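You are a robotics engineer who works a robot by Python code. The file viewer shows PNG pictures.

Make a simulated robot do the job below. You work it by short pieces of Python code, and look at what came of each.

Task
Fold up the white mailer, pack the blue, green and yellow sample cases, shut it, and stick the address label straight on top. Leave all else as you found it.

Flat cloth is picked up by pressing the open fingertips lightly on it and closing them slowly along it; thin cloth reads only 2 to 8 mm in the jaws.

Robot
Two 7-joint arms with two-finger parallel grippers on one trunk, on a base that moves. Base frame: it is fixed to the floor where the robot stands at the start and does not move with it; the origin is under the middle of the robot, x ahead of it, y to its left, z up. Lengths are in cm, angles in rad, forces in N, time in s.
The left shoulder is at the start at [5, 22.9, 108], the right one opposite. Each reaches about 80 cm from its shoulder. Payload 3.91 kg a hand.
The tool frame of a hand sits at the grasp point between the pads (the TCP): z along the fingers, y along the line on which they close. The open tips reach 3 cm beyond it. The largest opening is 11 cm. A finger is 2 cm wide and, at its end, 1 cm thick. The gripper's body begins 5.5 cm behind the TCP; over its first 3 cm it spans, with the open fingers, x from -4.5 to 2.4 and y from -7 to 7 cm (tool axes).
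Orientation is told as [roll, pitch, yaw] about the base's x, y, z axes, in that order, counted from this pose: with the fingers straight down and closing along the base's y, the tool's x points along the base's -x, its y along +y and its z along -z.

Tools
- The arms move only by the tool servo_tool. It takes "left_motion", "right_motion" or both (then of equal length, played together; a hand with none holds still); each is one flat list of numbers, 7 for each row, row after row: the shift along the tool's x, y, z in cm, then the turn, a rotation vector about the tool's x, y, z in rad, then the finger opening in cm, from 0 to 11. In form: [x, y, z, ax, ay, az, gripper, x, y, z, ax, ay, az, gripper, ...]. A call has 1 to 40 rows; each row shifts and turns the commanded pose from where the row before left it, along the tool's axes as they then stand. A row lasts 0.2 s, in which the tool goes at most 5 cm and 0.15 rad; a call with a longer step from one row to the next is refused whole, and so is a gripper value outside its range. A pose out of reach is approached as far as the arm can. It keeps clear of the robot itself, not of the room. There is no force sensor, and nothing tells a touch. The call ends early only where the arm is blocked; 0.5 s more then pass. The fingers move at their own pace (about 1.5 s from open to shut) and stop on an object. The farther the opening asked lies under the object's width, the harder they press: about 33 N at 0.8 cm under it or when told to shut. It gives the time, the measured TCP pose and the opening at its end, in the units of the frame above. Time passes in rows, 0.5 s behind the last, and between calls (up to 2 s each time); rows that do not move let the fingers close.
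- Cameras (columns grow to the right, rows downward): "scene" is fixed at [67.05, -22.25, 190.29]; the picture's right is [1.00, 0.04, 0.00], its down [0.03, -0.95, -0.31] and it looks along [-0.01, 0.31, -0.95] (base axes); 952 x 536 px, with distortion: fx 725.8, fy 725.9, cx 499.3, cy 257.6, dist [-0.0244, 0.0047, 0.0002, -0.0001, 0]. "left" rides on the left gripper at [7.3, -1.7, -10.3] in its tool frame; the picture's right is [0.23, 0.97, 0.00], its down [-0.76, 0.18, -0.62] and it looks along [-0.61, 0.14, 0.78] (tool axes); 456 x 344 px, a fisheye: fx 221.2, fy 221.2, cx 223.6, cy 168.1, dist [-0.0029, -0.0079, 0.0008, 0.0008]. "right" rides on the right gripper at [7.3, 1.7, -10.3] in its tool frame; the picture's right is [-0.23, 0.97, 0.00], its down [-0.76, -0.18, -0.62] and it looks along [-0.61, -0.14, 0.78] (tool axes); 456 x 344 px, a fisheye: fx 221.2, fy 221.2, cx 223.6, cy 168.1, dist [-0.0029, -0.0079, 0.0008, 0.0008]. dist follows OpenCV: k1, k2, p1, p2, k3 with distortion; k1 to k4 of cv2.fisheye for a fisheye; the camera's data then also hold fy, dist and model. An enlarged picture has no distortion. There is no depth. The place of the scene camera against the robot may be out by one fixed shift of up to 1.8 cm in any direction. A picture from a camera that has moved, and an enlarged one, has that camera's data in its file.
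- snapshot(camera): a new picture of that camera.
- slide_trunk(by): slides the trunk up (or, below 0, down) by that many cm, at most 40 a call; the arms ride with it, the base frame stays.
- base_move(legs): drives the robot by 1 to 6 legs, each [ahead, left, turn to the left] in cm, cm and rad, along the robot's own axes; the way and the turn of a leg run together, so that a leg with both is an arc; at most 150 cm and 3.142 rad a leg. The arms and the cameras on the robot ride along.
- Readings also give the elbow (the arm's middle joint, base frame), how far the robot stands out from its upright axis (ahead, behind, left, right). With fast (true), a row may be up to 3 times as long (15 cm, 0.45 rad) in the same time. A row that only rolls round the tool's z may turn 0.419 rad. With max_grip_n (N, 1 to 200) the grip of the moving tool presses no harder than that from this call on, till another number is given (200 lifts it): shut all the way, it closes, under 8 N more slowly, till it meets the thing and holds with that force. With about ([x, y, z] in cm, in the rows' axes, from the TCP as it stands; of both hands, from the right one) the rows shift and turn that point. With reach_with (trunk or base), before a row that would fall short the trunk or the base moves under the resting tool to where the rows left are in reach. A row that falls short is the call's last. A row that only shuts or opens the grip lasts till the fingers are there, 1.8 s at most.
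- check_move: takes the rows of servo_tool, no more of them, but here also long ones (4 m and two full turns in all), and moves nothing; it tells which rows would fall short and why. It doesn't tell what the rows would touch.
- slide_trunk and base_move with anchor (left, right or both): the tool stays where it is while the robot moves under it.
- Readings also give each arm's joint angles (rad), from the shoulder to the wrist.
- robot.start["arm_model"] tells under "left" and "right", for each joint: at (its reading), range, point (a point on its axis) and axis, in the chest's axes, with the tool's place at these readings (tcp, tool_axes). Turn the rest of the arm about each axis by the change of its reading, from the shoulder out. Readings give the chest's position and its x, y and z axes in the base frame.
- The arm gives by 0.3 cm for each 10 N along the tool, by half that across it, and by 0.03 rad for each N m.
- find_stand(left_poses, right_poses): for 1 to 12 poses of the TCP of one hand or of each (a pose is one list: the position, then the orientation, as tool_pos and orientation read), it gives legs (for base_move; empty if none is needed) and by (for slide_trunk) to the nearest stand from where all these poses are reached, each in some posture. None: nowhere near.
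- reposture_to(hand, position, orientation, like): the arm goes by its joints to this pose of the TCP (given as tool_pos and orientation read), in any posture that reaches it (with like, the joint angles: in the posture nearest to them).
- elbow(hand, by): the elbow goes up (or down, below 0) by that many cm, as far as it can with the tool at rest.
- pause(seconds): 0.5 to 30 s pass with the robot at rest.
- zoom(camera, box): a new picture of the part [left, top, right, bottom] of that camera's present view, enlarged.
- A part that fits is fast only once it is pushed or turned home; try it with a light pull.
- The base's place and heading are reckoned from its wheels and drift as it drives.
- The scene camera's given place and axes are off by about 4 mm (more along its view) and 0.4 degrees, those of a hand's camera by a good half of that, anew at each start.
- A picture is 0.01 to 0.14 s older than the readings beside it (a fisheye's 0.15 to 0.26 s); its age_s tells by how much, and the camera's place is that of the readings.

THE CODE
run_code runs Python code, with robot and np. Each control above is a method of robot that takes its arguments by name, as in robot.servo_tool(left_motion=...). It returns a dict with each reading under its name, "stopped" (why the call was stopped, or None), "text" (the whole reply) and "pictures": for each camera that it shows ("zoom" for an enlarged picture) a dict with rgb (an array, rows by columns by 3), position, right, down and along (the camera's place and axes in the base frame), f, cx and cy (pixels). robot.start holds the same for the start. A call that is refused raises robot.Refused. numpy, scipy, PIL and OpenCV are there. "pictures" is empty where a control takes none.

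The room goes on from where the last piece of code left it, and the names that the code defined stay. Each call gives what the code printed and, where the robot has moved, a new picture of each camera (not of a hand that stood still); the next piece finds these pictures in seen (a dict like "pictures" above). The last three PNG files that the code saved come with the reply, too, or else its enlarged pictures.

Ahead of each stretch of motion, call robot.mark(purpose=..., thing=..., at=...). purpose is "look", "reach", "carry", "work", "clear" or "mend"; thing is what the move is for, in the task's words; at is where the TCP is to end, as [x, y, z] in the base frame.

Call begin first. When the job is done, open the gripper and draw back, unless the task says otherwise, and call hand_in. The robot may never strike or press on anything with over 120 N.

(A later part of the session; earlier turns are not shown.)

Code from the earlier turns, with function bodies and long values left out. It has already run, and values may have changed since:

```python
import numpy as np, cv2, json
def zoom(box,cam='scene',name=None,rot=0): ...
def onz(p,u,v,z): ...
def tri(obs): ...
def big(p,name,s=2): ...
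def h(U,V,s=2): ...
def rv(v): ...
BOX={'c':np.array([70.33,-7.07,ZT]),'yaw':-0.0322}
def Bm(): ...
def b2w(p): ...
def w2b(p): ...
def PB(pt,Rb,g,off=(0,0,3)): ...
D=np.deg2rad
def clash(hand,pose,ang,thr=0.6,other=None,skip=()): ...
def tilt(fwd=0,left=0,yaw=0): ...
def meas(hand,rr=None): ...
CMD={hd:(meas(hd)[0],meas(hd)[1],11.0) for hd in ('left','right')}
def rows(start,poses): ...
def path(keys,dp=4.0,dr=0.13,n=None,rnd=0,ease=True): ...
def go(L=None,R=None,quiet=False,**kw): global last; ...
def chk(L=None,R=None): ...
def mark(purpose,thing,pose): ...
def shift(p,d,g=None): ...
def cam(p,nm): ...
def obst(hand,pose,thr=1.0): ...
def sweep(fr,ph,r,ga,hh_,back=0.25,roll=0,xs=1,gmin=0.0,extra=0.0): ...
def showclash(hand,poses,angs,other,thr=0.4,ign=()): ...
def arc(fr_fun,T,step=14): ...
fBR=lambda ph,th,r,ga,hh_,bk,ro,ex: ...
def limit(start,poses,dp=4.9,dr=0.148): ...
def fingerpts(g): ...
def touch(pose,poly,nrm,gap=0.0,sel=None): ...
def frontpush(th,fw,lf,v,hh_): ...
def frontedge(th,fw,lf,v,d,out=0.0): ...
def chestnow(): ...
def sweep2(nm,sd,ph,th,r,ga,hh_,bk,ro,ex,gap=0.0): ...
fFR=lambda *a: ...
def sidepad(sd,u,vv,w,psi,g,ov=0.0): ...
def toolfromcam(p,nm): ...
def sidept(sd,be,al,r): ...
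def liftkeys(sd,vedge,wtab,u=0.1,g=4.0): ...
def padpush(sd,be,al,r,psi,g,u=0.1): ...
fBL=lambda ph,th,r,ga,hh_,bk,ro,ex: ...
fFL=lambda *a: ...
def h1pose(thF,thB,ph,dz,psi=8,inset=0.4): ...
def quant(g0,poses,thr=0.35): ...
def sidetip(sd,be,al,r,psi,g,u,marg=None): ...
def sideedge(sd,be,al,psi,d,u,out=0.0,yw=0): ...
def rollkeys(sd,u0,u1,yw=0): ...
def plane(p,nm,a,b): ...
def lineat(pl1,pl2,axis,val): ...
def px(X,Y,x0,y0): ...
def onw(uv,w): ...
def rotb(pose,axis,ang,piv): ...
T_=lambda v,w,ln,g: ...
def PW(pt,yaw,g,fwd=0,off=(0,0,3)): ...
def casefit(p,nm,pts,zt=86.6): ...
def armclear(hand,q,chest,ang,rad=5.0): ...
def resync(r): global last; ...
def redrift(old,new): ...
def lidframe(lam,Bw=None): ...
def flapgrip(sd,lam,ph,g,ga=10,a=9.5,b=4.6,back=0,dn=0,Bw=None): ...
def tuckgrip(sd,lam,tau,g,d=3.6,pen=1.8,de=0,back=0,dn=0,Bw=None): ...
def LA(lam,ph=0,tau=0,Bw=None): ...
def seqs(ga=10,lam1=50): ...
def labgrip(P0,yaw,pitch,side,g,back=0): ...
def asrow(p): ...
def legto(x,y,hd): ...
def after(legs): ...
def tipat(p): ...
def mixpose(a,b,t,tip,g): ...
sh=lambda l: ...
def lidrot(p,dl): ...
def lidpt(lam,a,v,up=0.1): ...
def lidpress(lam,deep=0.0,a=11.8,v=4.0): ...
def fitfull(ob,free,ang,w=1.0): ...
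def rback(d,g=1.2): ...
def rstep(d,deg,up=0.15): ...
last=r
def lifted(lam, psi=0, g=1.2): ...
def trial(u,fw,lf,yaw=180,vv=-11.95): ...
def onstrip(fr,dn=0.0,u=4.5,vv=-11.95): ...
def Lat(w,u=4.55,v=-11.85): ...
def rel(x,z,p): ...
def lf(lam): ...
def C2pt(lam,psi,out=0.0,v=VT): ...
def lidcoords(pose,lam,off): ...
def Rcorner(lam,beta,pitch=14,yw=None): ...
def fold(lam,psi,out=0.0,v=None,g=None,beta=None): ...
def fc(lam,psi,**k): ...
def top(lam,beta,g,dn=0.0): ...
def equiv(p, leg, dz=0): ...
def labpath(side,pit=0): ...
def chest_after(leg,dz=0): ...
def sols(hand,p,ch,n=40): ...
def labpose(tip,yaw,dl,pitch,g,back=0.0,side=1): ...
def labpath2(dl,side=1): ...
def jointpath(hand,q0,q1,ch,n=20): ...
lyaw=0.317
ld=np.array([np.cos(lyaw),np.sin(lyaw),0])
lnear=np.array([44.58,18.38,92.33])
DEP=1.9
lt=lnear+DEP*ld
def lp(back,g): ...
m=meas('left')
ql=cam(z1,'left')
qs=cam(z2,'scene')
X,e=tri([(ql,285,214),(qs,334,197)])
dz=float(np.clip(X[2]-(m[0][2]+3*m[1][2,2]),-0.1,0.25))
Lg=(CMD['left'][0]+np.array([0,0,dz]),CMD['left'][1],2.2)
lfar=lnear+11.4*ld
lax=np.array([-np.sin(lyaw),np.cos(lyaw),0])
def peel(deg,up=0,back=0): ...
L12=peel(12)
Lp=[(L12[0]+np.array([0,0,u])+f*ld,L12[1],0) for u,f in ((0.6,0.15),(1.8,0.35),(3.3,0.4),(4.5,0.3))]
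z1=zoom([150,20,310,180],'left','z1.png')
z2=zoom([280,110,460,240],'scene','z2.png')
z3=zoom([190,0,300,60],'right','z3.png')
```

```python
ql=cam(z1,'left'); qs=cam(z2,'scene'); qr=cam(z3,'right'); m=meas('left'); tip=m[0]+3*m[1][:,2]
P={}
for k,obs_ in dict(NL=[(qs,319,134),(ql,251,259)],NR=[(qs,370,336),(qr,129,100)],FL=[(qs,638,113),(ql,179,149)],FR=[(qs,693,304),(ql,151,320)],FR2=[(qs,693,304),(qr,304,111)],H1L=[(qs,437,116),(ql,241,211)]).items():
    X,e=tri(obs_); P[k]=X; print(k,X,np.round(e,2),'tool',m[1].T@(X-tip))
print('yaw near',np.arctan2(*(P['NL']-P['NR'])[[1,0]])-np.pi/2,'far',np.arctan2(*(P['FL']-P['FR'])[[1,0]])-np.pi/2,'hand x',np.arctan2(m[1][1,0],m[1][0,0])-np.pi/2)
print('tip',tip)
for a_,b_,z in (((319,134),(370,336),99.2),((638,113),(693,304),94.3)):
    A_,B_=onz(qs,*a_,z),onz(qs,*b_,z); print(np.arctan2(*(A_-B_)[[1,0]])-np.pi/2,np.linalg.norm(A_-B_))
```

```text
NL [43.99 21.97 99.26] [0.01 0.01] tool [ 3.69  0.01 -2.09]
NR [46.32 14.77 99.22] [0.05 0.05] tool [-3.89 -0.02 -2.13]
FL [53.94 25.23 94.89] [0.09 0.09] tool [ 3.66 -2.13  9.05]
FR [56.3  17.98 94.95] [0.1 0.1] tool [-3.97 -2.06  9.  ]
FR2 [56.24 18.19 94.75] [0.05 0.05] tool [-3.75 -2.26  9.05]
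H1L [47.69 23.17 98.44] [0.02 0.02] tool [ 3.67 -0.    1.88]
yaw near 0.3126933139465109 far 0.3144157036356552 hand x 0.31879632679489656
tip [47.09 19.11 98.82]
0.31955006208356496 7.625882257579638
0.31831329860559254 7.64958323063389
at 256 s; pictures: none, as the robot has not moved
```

```python
UF=6.25; VL=-1.8; WF=7.22
Rl=Bm().T@labpose(b2w(np.zeros(3)),BOX['yaw'],0,12,0)[1]
def Ltip(u,h_,g=0,v=None): return PB([u,(VL+0.11) if v is None else v,WF+h_],Rl,g)
hover=Ltip(-2.1,5.3)
AZ=18; LEAN=25
Rpr=rv([0,0,D(AZ)])@tilt(LEAN,0,180); GP=3.0
print(Rpr.round(2))
def Rpress(u,dw,v=None,g=GP):
    # lowest fingertip edge (tool x=-1) at the lid's top + dw
    wl=7.25+(u-7.9)*np.tan(D(1.3))
    return PB([u,VL if v is None else v,wl+dw],Rpr,g,off=(-0.85,0,3))
wait=Rpress(3.5,6.5,v=-12.5)
Rc=CMD['right']; Lc=CMD['left']
mid=mixpose(Rc,wait,0.5,b2w(np.array([-11,-15.5,15.5])),4.0) if False else None
```

```text
[[ 0.86  0.31  0.4 ]
 [ 0.28 -0.95  0.13]
 [ 0.42 -0.   -0.91]]
at 256 s; pictures: none, as the robot has not moved
```

```python
kR=[Rc,mixpose(Rc,wait,0.3,[-15,-14,15],4.5),mixpose(Rc,wait,0.7,[-4,-15,15.5],3.5),wait]
Rp=path(kR,dp=4.0,dr=0.135,rnd=2)
kL=[Lc,Ltip(-7.0,7.0,v=27),Ltip(-2.6,6.6,v=3),hover]
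Lp=path(kL,dp=3.6,rnd=2,n=len(Rp))
Rp=path(kR,dp=4.0,dr=0.135,rnd=2,n=len(Lp))
print(len(Lp),len(Rp))
angC=LA(-1.3,90,85)
for p,q in zip(Lp,Rp):
    print(tipat(p).round(1),tipat(q).round(1),obst('left',p,1.5),clash('left',p,angC,thr=1.5,other=q),clash('right',q,angC,thr=1.5))
Lf=Ltip(-2.79,1.55)
rest_L=[Ltip(-2.16,3.98),Ltip(-2.6,2.8),Lf,Lf,Lf,Lf]
rest_R=[wait,wait,Rpress(4.2,3.0),Rpress(4.35,0),Rpress(4.35,-0.6),Rpress(4.35,-0.6)]
print(robot.check_move(left_motion=rows(Lc,Lp+rest_L),right_motion=rows(Rc,Rp+rest_R))['text'])
print(clash('left',Lf,angC,thr=1.0,other=Rpress(4.35,-0.3)),clash('right',Rpress(4.35,0),angC,thr=1.0))
```

```text
13 13
[-8.9 35.5 13.9] [-22.4  -9.4  12.9] [] [] []
[-8.2 32.2 14.1] [-19.9 -10.9  13.6] [] [] []
[-7.4 28.9 14.1] [-17.4 -12.4  14.3] [] [] []
[-6.8 25.6 14.2] [-15.  -13.5  14.8] [] [] []
[-6.1 22.3 14.1] [-12.6 -14.1  15. ] [] [] []
[-5.5 19.  14.1] [-10.2 -14.4  15.2] [] [] []
[-4.9 15.7 14. ] [ -7.9 -14.6  15.3] [] [] []
[-4.3 12.4 14. ] [ -5.6 -14.7  15.3] [] [] []
[-3.7  9.1 13.9] [ -3.3 -14.5  15.2] [] [] []
[-3.1  5.8 13.8] [ -1.  -14.   14.9] [] [] []
[-2.6  2.5 13.6] [  1.3 -13.3  14.5] [] [] []
[-2.3 -0.2 12.9] [  3.2 -12.6  14.2] [] [] []
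[-2.1 -1.7 12.5] [  4.2 -12.3  14. ] [] [] []
every row is in reach
[('tip-', 'lid', 0.83), ('root-', 'lid', 0.99)] [('tip+', 'lid', -0.07), ('tip-', 'lid', -0.05)]
at 256 s; pictures: scene
```

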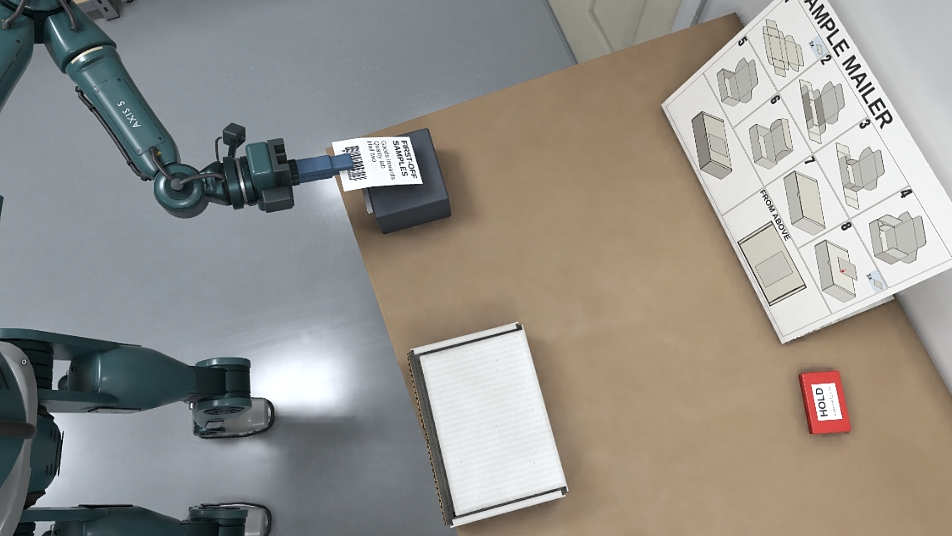

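```python
mark('carry','address label',Lf)
go(L=Lp,R=Rp)
z2=zoom([380,310,620,536],'scene','z2.png')
z1=zoom([130,20,310,200],'left','z1.png')
pr=robot.snapshot(camera='right')['pictures']['right']; big(pr,'zr.png')
```

```text
left tip(box) [-1.95 -1.57 12.54] err(box) [0.15 0.11 0.03] rot err [2. 2. 2.] g 0.0 q [ 0.99  0.03 -1.37  1.36 -0.39 -1.46 -0.06]
right tip(box) [  4.24 -12.13  14.15] err(box) [0.   0.14 0.14] rot err [ 0. -2. -1.] g 3.03 q [ 1.44  0.2  -1.18  0.72 -1.92  1.27 -0.05]
t 258.7 stopped None chest [1.95, -20.01, 118.99]
at 259 s; pictures: scene, right, left, z2.png, z1.png, zr.png
```

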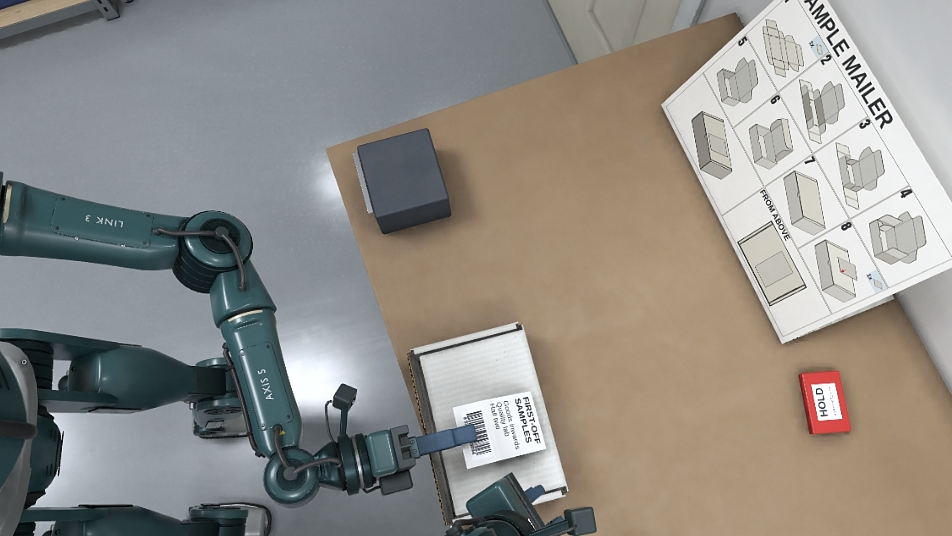

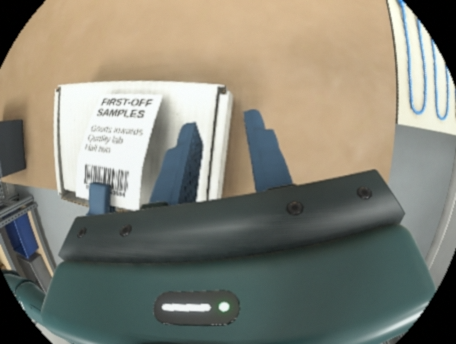

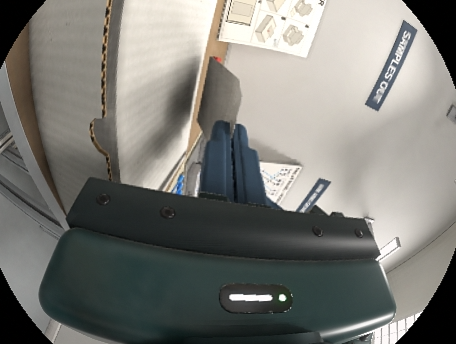

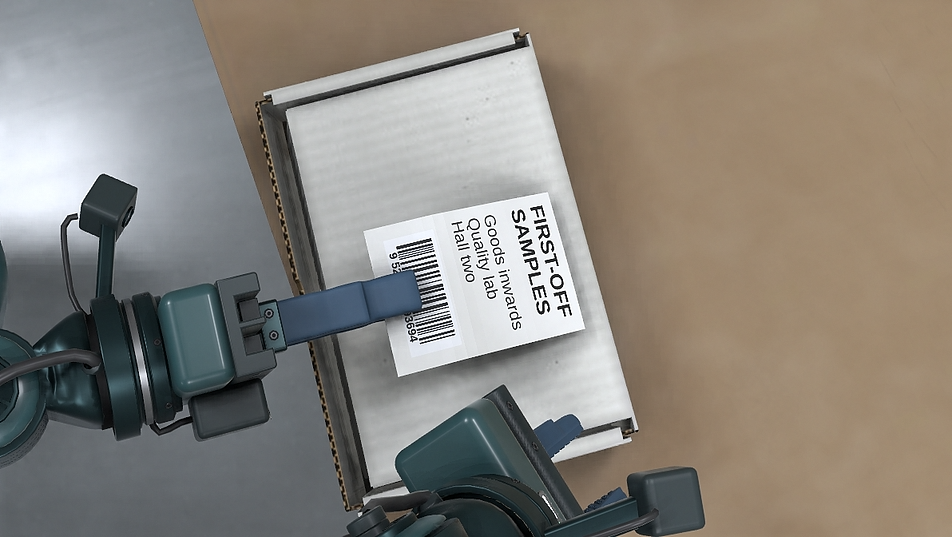

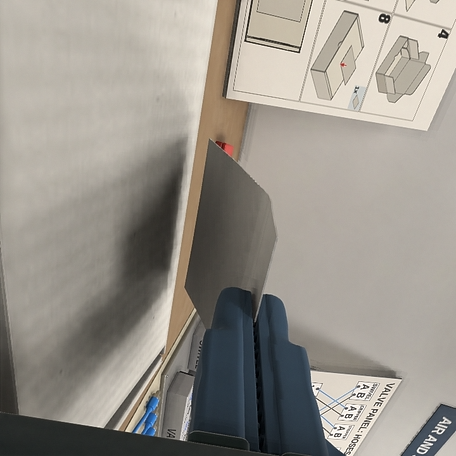

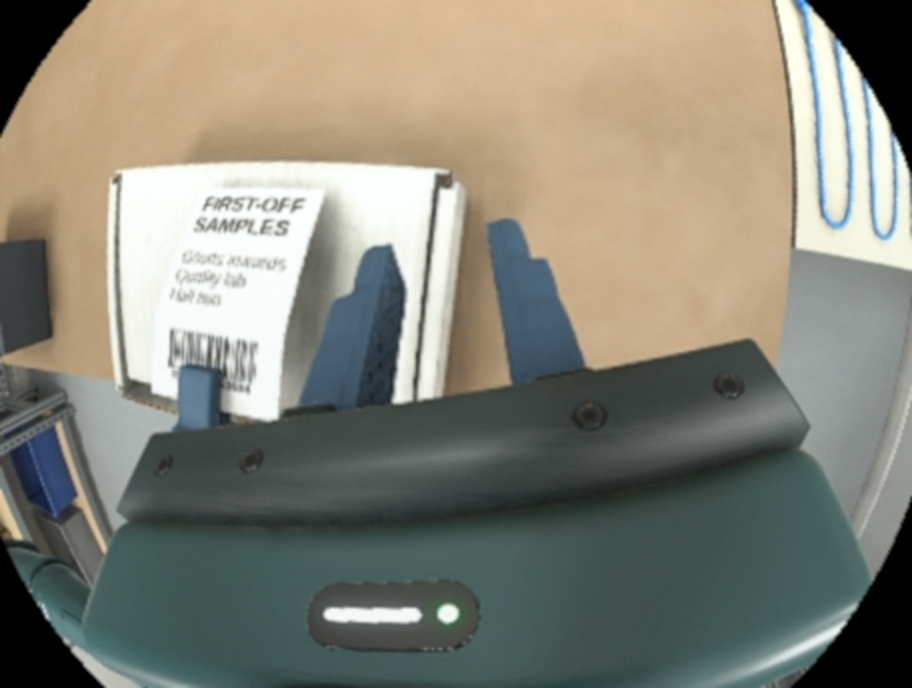

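```python
qs=cam(z2,'scene'); ql=cam(z1,'left'); qr=cam(pr,'right'); m=meas('left')
FL=tri([(qs,547,192),(ql,210,139)]); FR=tri([(qs,585,329),(ql,185,287),(qr,*h(324,189))]); NL=tri([(qs,363,231),(ql,276,233)])
for n_,X in (('FL',FL),('FR',FR),('NL',NL)): print(n_,w2b(X[0]),np.round(X[1],2))
zt_=m[0][2]+0.9*m[1][2,2]
NLs,NRs=[w2b(onz(qs,*uv,zt_)) for uv in ((363,231),(398,377))]; zf=(FL[0][2]+FR[0][2])/2
FLs,FRs=[w2b(onz(qs,*uv,zf)) for uv in ((547,192),(585,329))]
print(NLs,NRs,FLs,FRs)
print('label angle: near edge %.4f far edge %.4f axis %.4f'%(np.arctan2(-(NLs-NRs)[0],(NLs-NRs)[1]),np.arctan2(-(FLs-FRs)[0],(FLs-FRs)[1]),np.arctan2(*(FLs+FRs-NLs-NRs)[[1,0]])))
B1,B2=[w2b(onz(qs,*uv,85.1+7.25)) for uv in ((528,33),(637,430))]; L1,L2=w2b(onz(qs,286,110,85.1+6.9)),w2b(onz(qs,515,49,85.1+7.25))
print(B1,B2,'hinge angle %.4f'%np.arctan2(-(B1-B2)[0],(B1-B2)[1]),L1,L2,'left edge %.4f'%np.arctan2(*(L2-L1)[[1,0]]))
```

```text
FL [6.56 2.08 8.15] [0.04 0.04]
FR [ 6.57 -5.38  8.21] [0.14 0.16 0.26]
NL [-3.68  2.08 12.7 ] [0.02 0.02]
[-3.68  2.03 12.98] [-3.65 -5.57 12.98] [6.57 2.12 8.18] [ 6.61 -5.51  8.18]
label angle: near edge 0.0030 far edge 0.0062 axis 0.0073
[ 7.98 11.28  7.25] [  7.97 -11.24   7.25] hinge angle -0.0006 [-6.53 10.48  6.9 ] [ 7.01 10.56  7.25] left edge 0.0056
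at 259 s; pictures: none, as the robot has not moved
```

```python
def Lt(u,h_,g=0): return Ltip(u,h_,g,v=-1.77)
Lp=[Lt(-2.3,4.8),Lt(-2.55,3.9),Lt(-2.95,2.9),Lt(-3.17,2.0),Lt(-3.24,1.55)]
Rp=path([CMD['right'],Rpress(4.0,5.5,v=-4.5),Rpress(4.15,2.0,v=-1.9)],dp=3.2,rnd=2,n=5)+[Rpress(4.15,0.7,v=-1.9),Rpress(4.15,-0.1,v=-1.9),Rpress(4.15,-0.5,v=-1.9)]
print([tipat(p).round(1).tolist() for p in Rp])
mark('work','address label: lay it on the lid and press its far end',Rp[-1])
go(L=Lp,R=Rp)
z1=zoom([150,20,330,200],'left','z1.png')
pr=robot.snapshot(camera='right')['pictures']['right']; big(pr,'zr.png')
z2=zoom([380,310,620,536],'scene','z2.png')
```

```text
[[4.3, -10.4, 13.8], [4.5, -7.3, 13.4], [4.7, -4.4, 12.5], [4.8, -2.5, 10.6], [4.9, -1.7, 9.5], [4.9, -1.7, 8.2], [4.9, -1.7, 7.4], [4.9, -1.7, 7.0]]
left tip(box) [-2.98 -1.88  8.48] err(box) [ 0.26 -0.11 -0.29] rot err [2. 1. 1.] g 0.0 q [ 0.93  0.01 -1.41  1.3  -0.45 -1.44  0.01]
right tip(box) [ 4.74 -1.44  7.66] err(box) [-0.16  0.23  0.63] rot err [ 0. -5.  1.] g 2.99 q [ 1.37 -0.04 -1.25  0.57 -1.99  1.13  0.08]
t 260.5 stopped None chest [1.84, -19.91, 118.92]
at 261 s; pictures: scene, right, left, z1.png, zr.png, z2.png
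```

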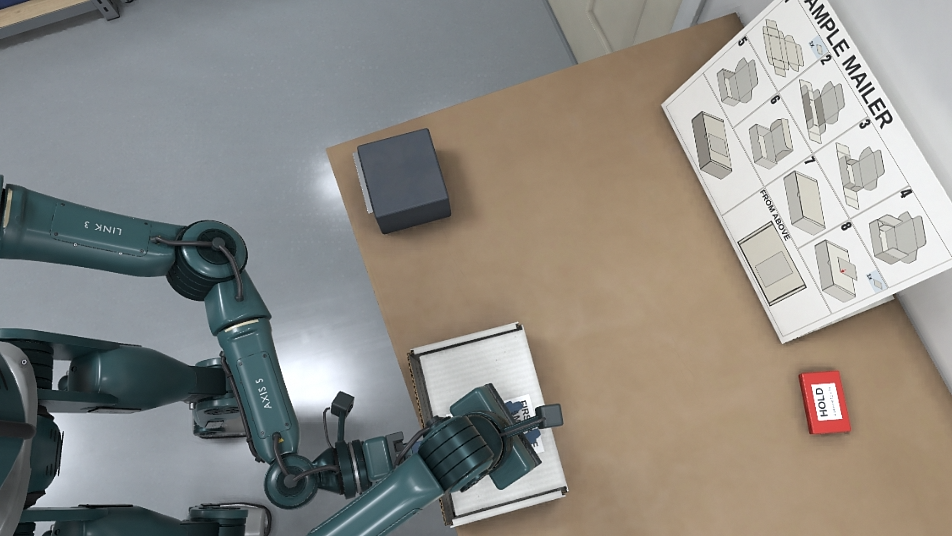

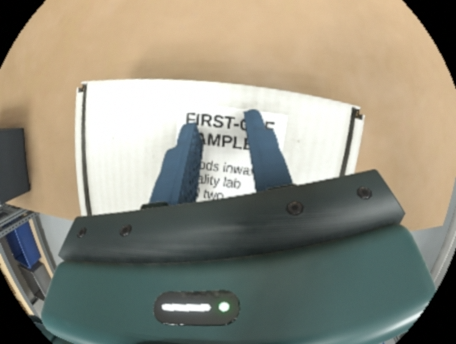

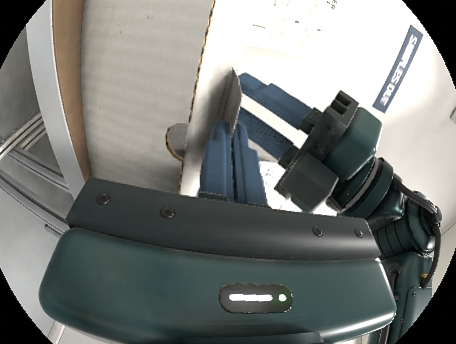

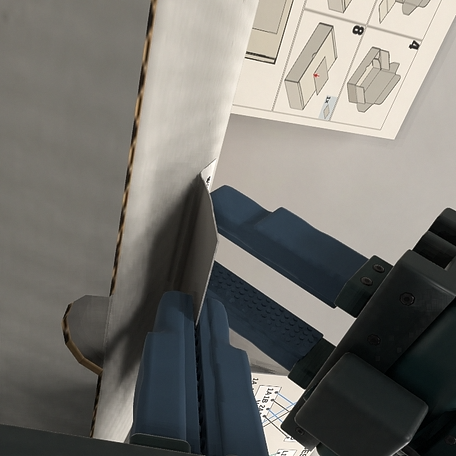

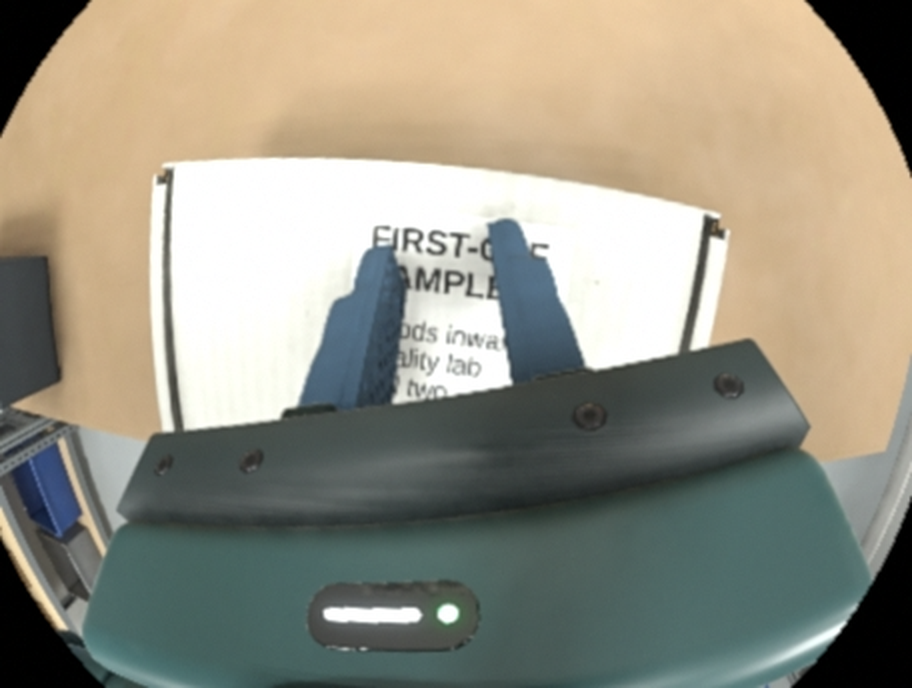

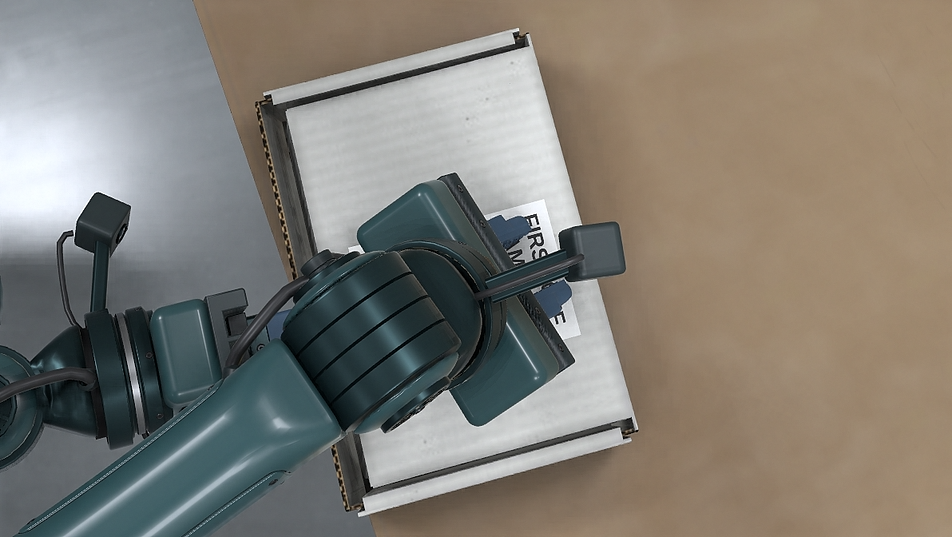

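```python
Lc=CMD['left']; zt=Lc[1][:,2]
def lb(d,up,g): return (Lc[0]-zt*d+np.array([0,0,up]),Lc[1],g)
Lp=[lb(0,0.35,1.0),lb(0,0.4,1.0),lb(0.5,0.35,1.0),lb(1.7,0.15,1.0),lb(3.6,0.0,1.0),lb(6.5,0.1,1.6),lb(9.5,0.3,2.6),lb(11.5,0.5,3.5)]
chk(L=Lp)
mark('clear','address label',Lp[-1])
go(L=Lp)
z1=zoom([150,50,330,200],'left','z1.png')
z2=zoom([380,310,620,536],'scene','z2.png')
```

```text
left 8 every row is in reach
left tip(box) [-14.18  -1.98  11.64] err(box) [ 0.31 -0.23 -0.03] rot err [ 1. -4.  7.] g 3.47 q [ 0.86  0.   -1.48  1.65 -0.52 -1.79 -0.08]
right tip(box) [ 4.79 -1.43  7.65] err(box) [-0.11  0.23  0.62] rot err [ 0. -8. -0.] g 3.0 q [ 1.37 -0.04 -1.26  0.57 -1.99  1.13  0.08]
t 263.2 stopped None chest [1.74, -19.98, 118.9]
at 263 s; pictures: scene, left, z1.png, z2.png
```

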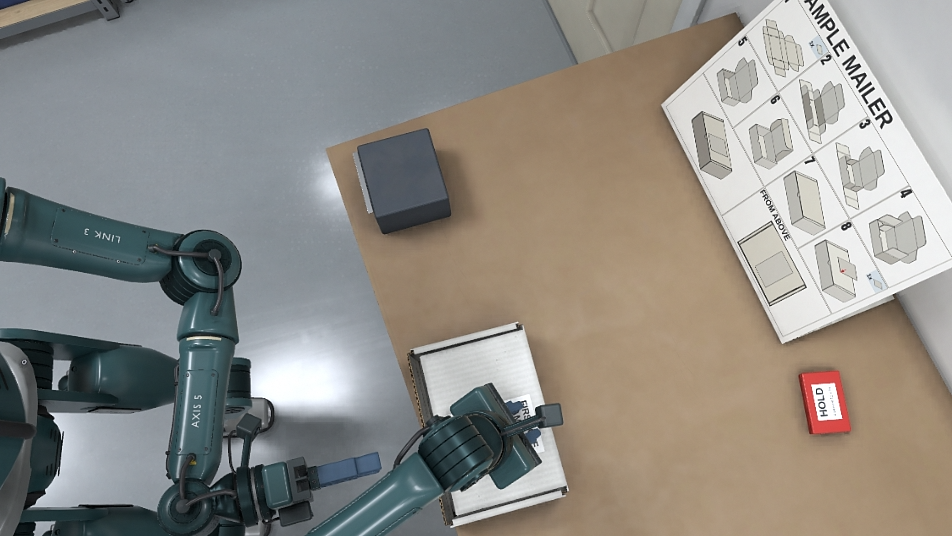

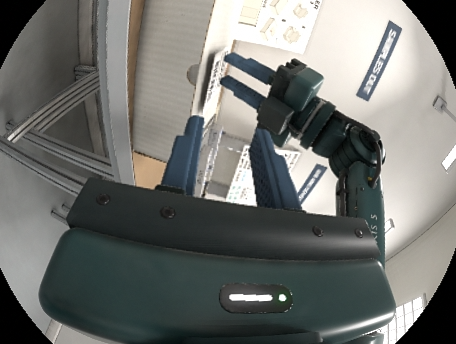

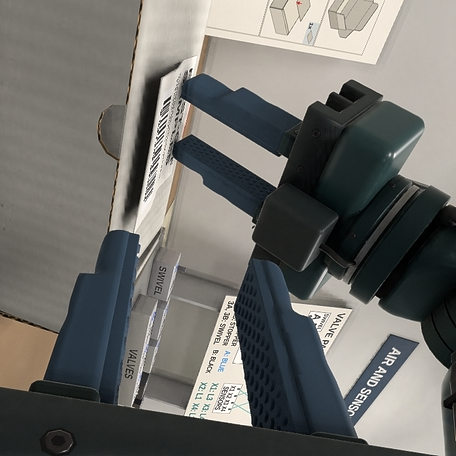

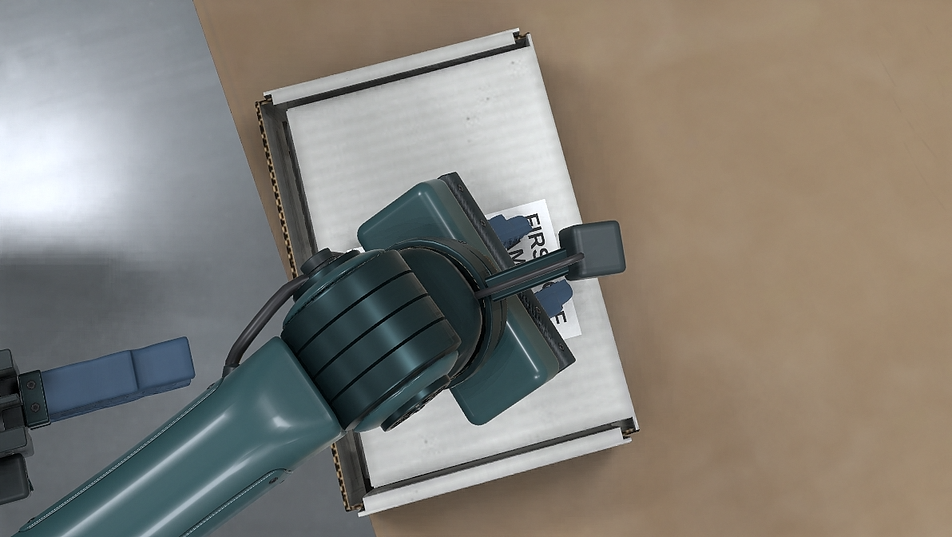

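```python
def Rq(u,dw): return Rpress(u,dw,v=-2.0)
Rp=[Rq(4.1,0.7),Rq(2.8,1.6),Rq(0.9,1.3),Rq(0.4,0.2),Rq(0.4,-0.6),Rq(0.4,-0.65),Rq(0.4,-0.65),
    Rq(0.35,0.6),Rq(-1.0,1.6),Rq(-3.0,1.3),Rq(-3.5,0.2),Rq(-3.5,-0.7),Rq(-3.5,-0.75),Rq(-3.5,-0.75)]
chk(R=Rp); print([clash('right',p,angC,thr=0.0,other=meas('left'),skip=('lid',)) for p in Rp[-4:]])
mark('work','address label: press it down',Rp[-1])
go(R=Rp[:7]); z0=zoom([170,20,300,150],'left','z0.png')
go(R=Rp[7:])
z1=zoom([170,20,300,150],'left','z1.png')
pr=robot.snapshot(camera='right')['pictures']['right']; big(pr,'zr.png')
```

```text
right 14 every row is in reach
[[], [('rear', 'left:tip+', 1.82)], [('rear', 'left:tip+', 1.8)], [('rear', 'left:tip+', 1.8)]]
left tip(box) [-14.15  -1.98  11.64] err(box) [ 0.33 -0.23 -0.03] rot err [ 1. -4.  7.] g 3.47 q [ 0.86  0.   -1.48  1.65 -0.52 -1.79 -0.08]
right tip(box) [ 1.27 -1.62  7.54] err(box) [0.09 0.15 0.73] rot err [  3. -14.   0.] g 3.0 q [ 1.32  0.15 -1.29  0.96 -2.04  1.19  0.28]
t 264.7 stopped None chest [1.77, -19.97, 118.92]
left tip(box) [-14.17  -1.98  11.64] err(box) [ 0.32 -0.24 -0.03] rot err [ 1. -4.  7.] g 3.47 q [ 0.86  0.   -1.48  1.65 -0.52 -1.79 -0.08]
right tip(box) [-2.75 -1.64  7.34] err(box) [-0.03  0.12  0.72] rot err [  3. -14.   0.] g 3.04 q [ 1.28  0.27 -1.31  1.24 -2.08  1.23  0.43]
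t 266.2 stopped None chest [1.74, -19.98, 118.92]
at 266 s; pictures: scene, right, z0.png, z1.png, zr.png
```

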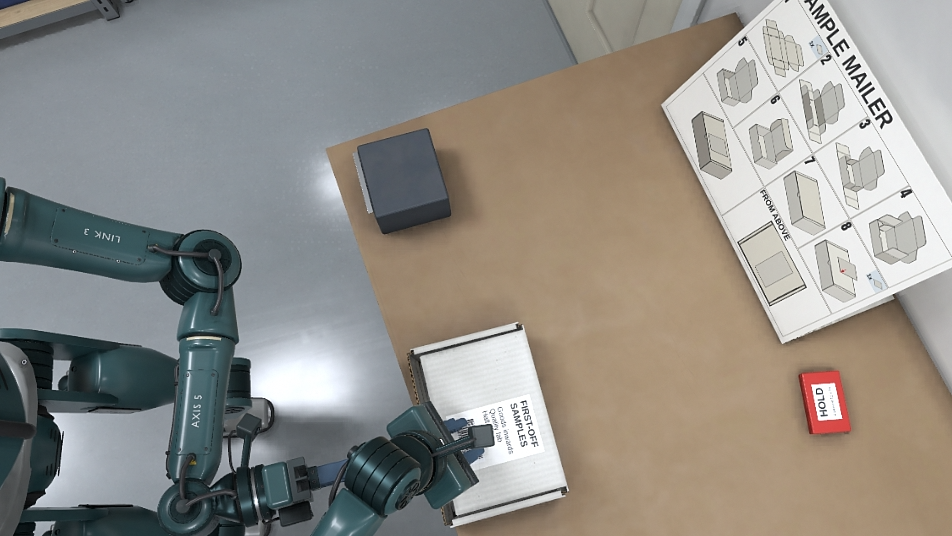

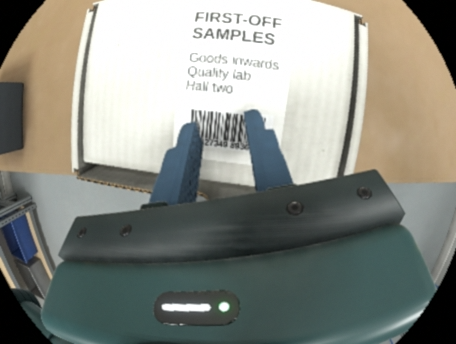

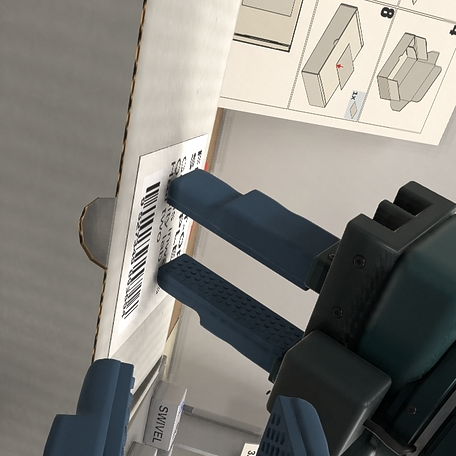

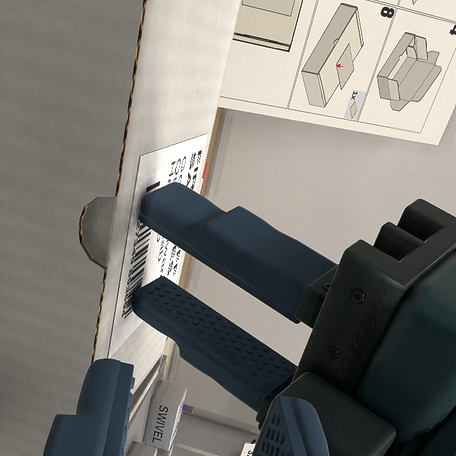

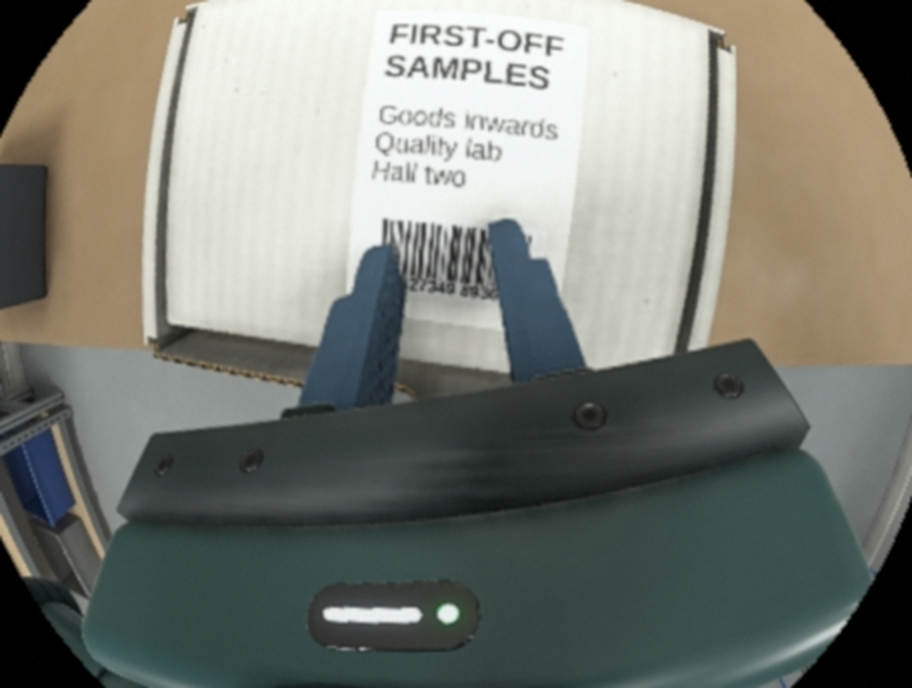

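```python
Rc=CMD['right']; Lc=CMD['left']
Rend=shift(Rc,[-7,-17,12],g=8.0); Lend=shift(Lc,[-3,6,3],g=8.0)
Rp=[shift(Rc,[0,0,1.0])]+path([shift(Rc,[0,0,1.0]),shift(Rc,[0,-1.5,6],g=4.5),Rend],dp=4.0,rnd=2)
Lp=path([Lc,Lend],n=len(Rp))
print(robot.check_move(left_motion=rows(Lc,Lp),right_motion=rows(Rc,Rp))['text'])
print([clash('right',q,angC,thr=0.5,other=p,skip=('lid',)) for p,q in zip(Lp,Rp)])
```

```text
every row is in reach
[[], [], [], [], [], [], [], []]
at 266 s; pictures: scene
```

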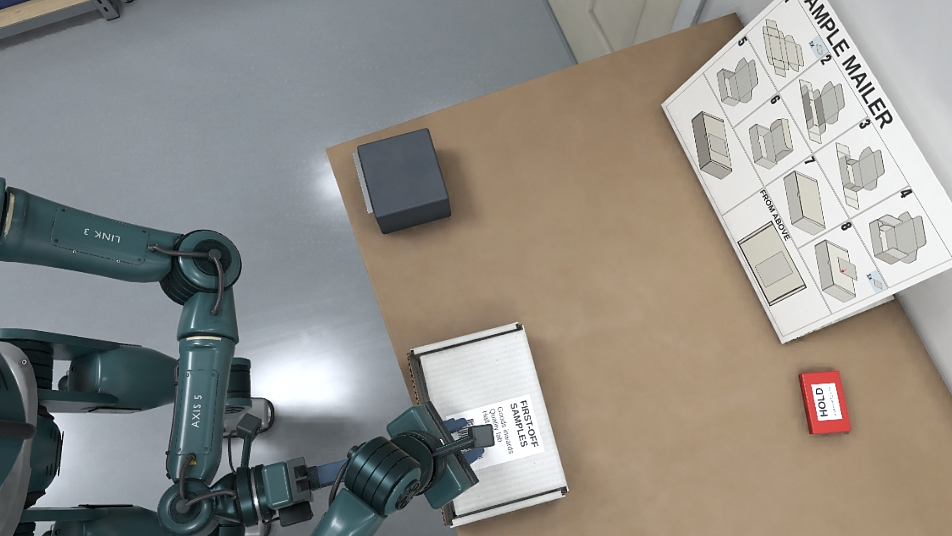

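```python
def Lq(u,w,g=0,v=-0.8): return PB([u,v,w],Rl,g)
LpA=path([Lc,Lq(-12.2,6.2,1.0,v=-1.2),Lq(-9.6,4.7)],dp=2.6,rnd=2)+[Lq(-8.8,4.7),Lq(-8.2,4.7),Lq(-7.8,4.7)]
print([ (tipat(p).round(1).tolist(),round(float(p[2]),1)) for p in LpA])
print([clash('left',p,angC,thr=0.5,other=meas('right')) for p in LpA])
LpB=[Lq(-7.8,4.7),Lq(-7.8,4.7),Lq(-7.2,4.7),Lq(-6.2,4.7),Lq(-5.2,4.7),Lq(-4.7,4.7)]
RpB=Rp[:6]
LpC=path([LpB[-1],Lq(-9,5.5,1.0),Lq(-15,12,8,v=4)],dp=3.5,rnd=2); RpC=Rp[6:]+[Rp[-1]]*(len(LpC)-len(Rp[6:]))
print([clash('left',p,angC,thr=-5,other=q) for p,q in zip(LpB+LpC,RpB+RpC)])
print(robot.check_move(left_motion=rows(Lc,LpA+LpB+LpC),right_motion=rows(Rc,[Rc]*len(LpA)+RpB+RpC))['text'])
zA=zoom([400,335,480,400],'scene','zA.png')
```

```text
[([-14.0, -1.6, 10.4], 2.9), ([-13.1, -1.4, 8.3], 2.0), ([-12.0, -1.2, 6.4], 1.0), ([-10.5, -0.9, 5.2], 0.3), ([-9.6, -0.8, 4.7], 0.0), ([-8.8, -0.8, 4.7], 0.0), ([-8.2, -0.8, 4.7], 0.0), ([-7.8, -0.8, 4.7], 0.0)]
[[], [], [], [], [], [], [('tip+', 'F', -0.05), ('tip-', 'F', 0.24)], [('tip+', 'F', -0.35), ('tip-', 'F', -0.12)]]
[[], [], [], [], [], [], [], [], [], [], [], [], [], []]
every row is in reach
at 266 s; pictures: scene, zA.png
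```

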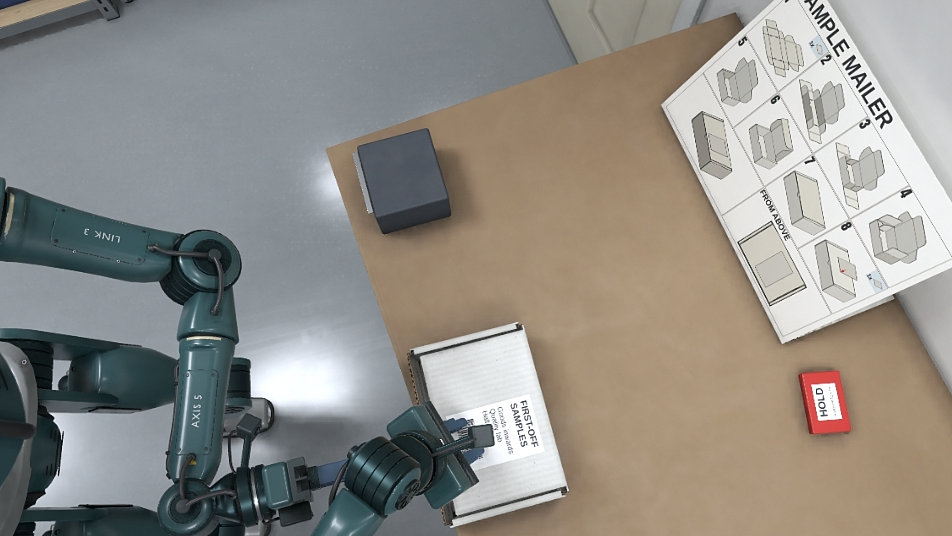

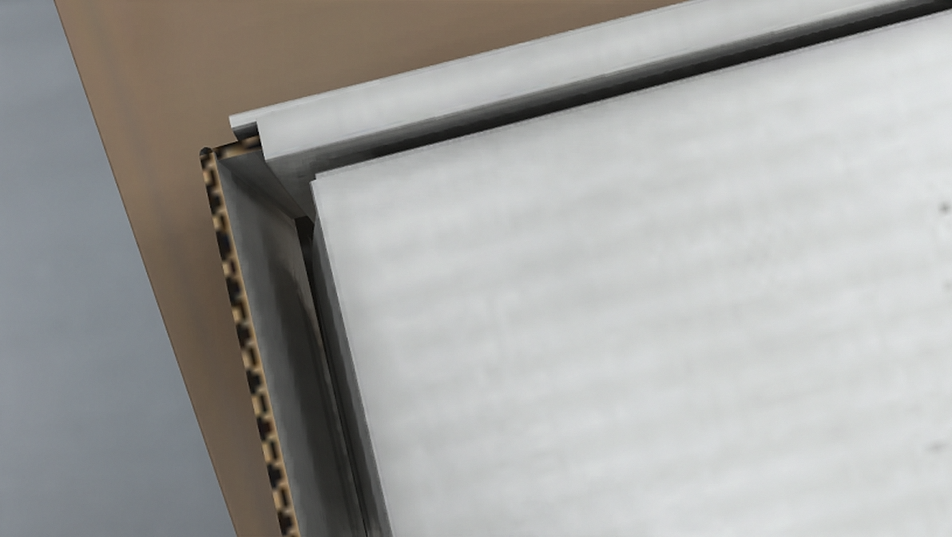

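```python
mark('mend','white mailer: square its front wall and slide it back from the table edge',LpB[-1])
go(L=LpA)
zA=zoom([400,335,480,400],'scene','zA.png')
z1=zoom([130,20,330,200],'left','z1.png')
```

```text
left tip(box) [-7.77 -0.76  4.83] err(box) [0.03 0.03 0.13] rot err [3. 1. 0.] g 0.0 q [ 0.84  0.04 -1.49  1.38 -0.52 -1.53  0.08]
right tip(box) [-2.75 -1.65  7.34] err(box) [-0.03  0.12  0.72] rot err [  2. -16.  -1.] g 3.04 q [ 1.28  0.27 -1.31  1.23 -2.08  1.23  0.43]
t 268.2 stopped None chest [1.75, -19.93, 119.1]
at 268 s; pictures: scene, left, zA.png, z1.png
```

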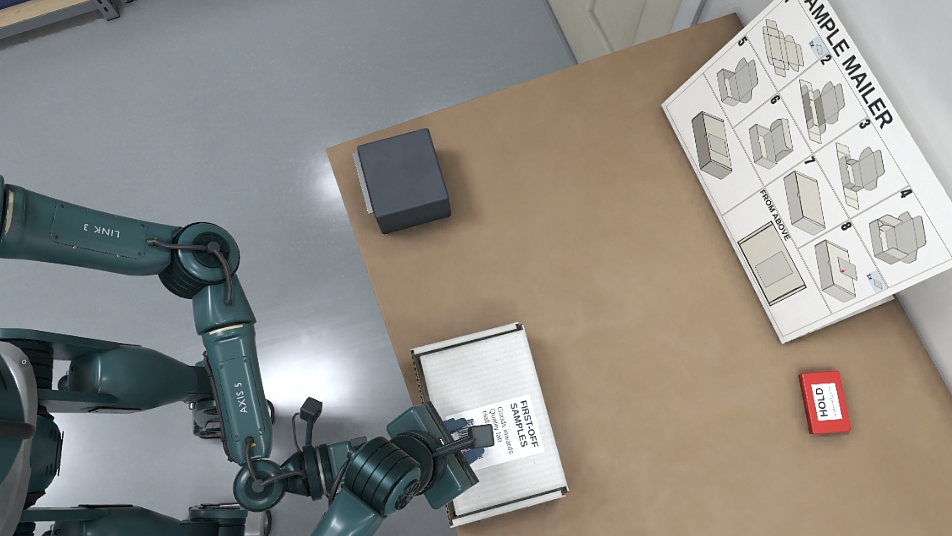

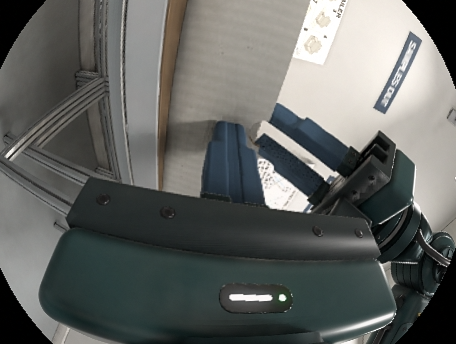

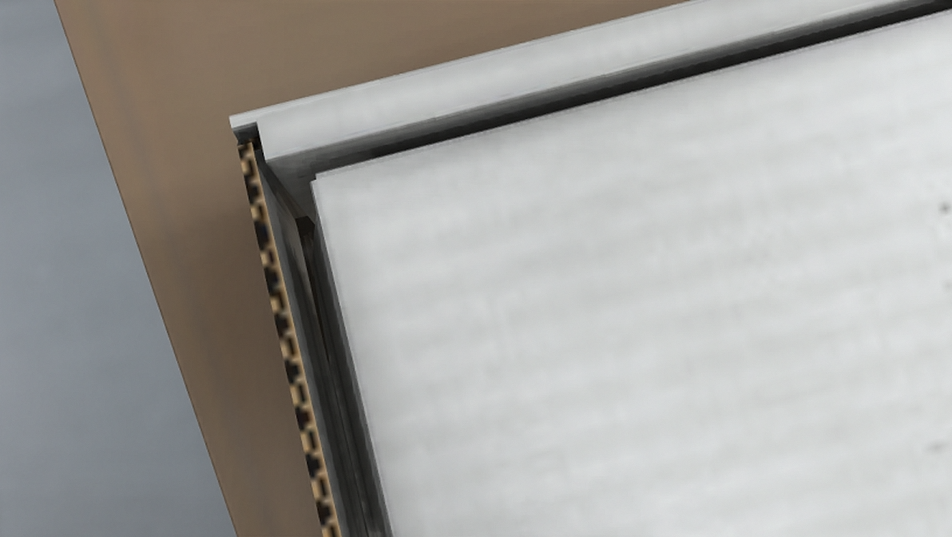

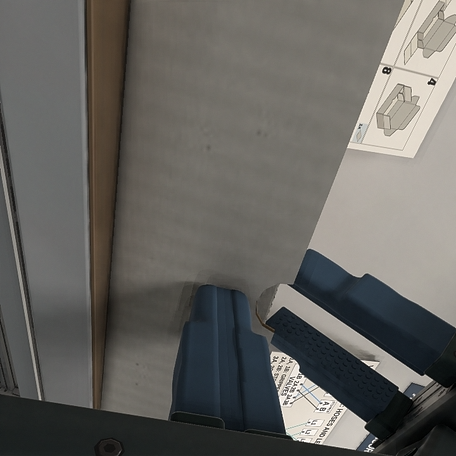

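```python
LpB=[Lq(-7.5,4.7),Lq(-7.5,4.7),Lq(-7.4,4.7),Lq(-6.9,4.7),Lq(-6.0,4.7),Lq(-5.1,4.7),Lq(-4.6,4.7)]
RpB=[Rc]+Rp[:6]
go(L=LpB,R=RpB,quiet=True)
LpC=path([LpB[-1],Lq(-9,5.3,1.0),Lq(-15,11.5,8,v=3)],dp=3.5,rnd=2)
mark('clear','white mailer',LpC[-1])
go(L=LpC,R=Rp[6:])
zA=zoom([410,300,650,536],'scene','zA.png')
pl=robot.snapshot(camera='left')['pictures']['left']; big(pl,'zl.png')
pr=robot.snapshot(camera='right')['pictures']['right']; big(pr,'zr.png')
```

```text
left tip(box) [-14.87   3.    11.36] err(box) [ 0.13 -0.   -0.14] rot err [ 5.  2. -2.] g 8.03 q [ 0.84  0.16 -1.5   1.84 -0.53 -1.83 -0.09]
right tip(box) [ -9.7  -18.63  18.6 ] err(box) [0.06 0.14 0.  ] rot err [ 0. -3. -2.] g 8.05 q [ 1.38  0.77 -1.14  1.58 -1.82  1.44  0.24]
t 273.2 stopped None chest [1.9, -19.98, 118.97]
at 273 s; pictures: scene, right, left, zA.png, zl.png, zr.png
```

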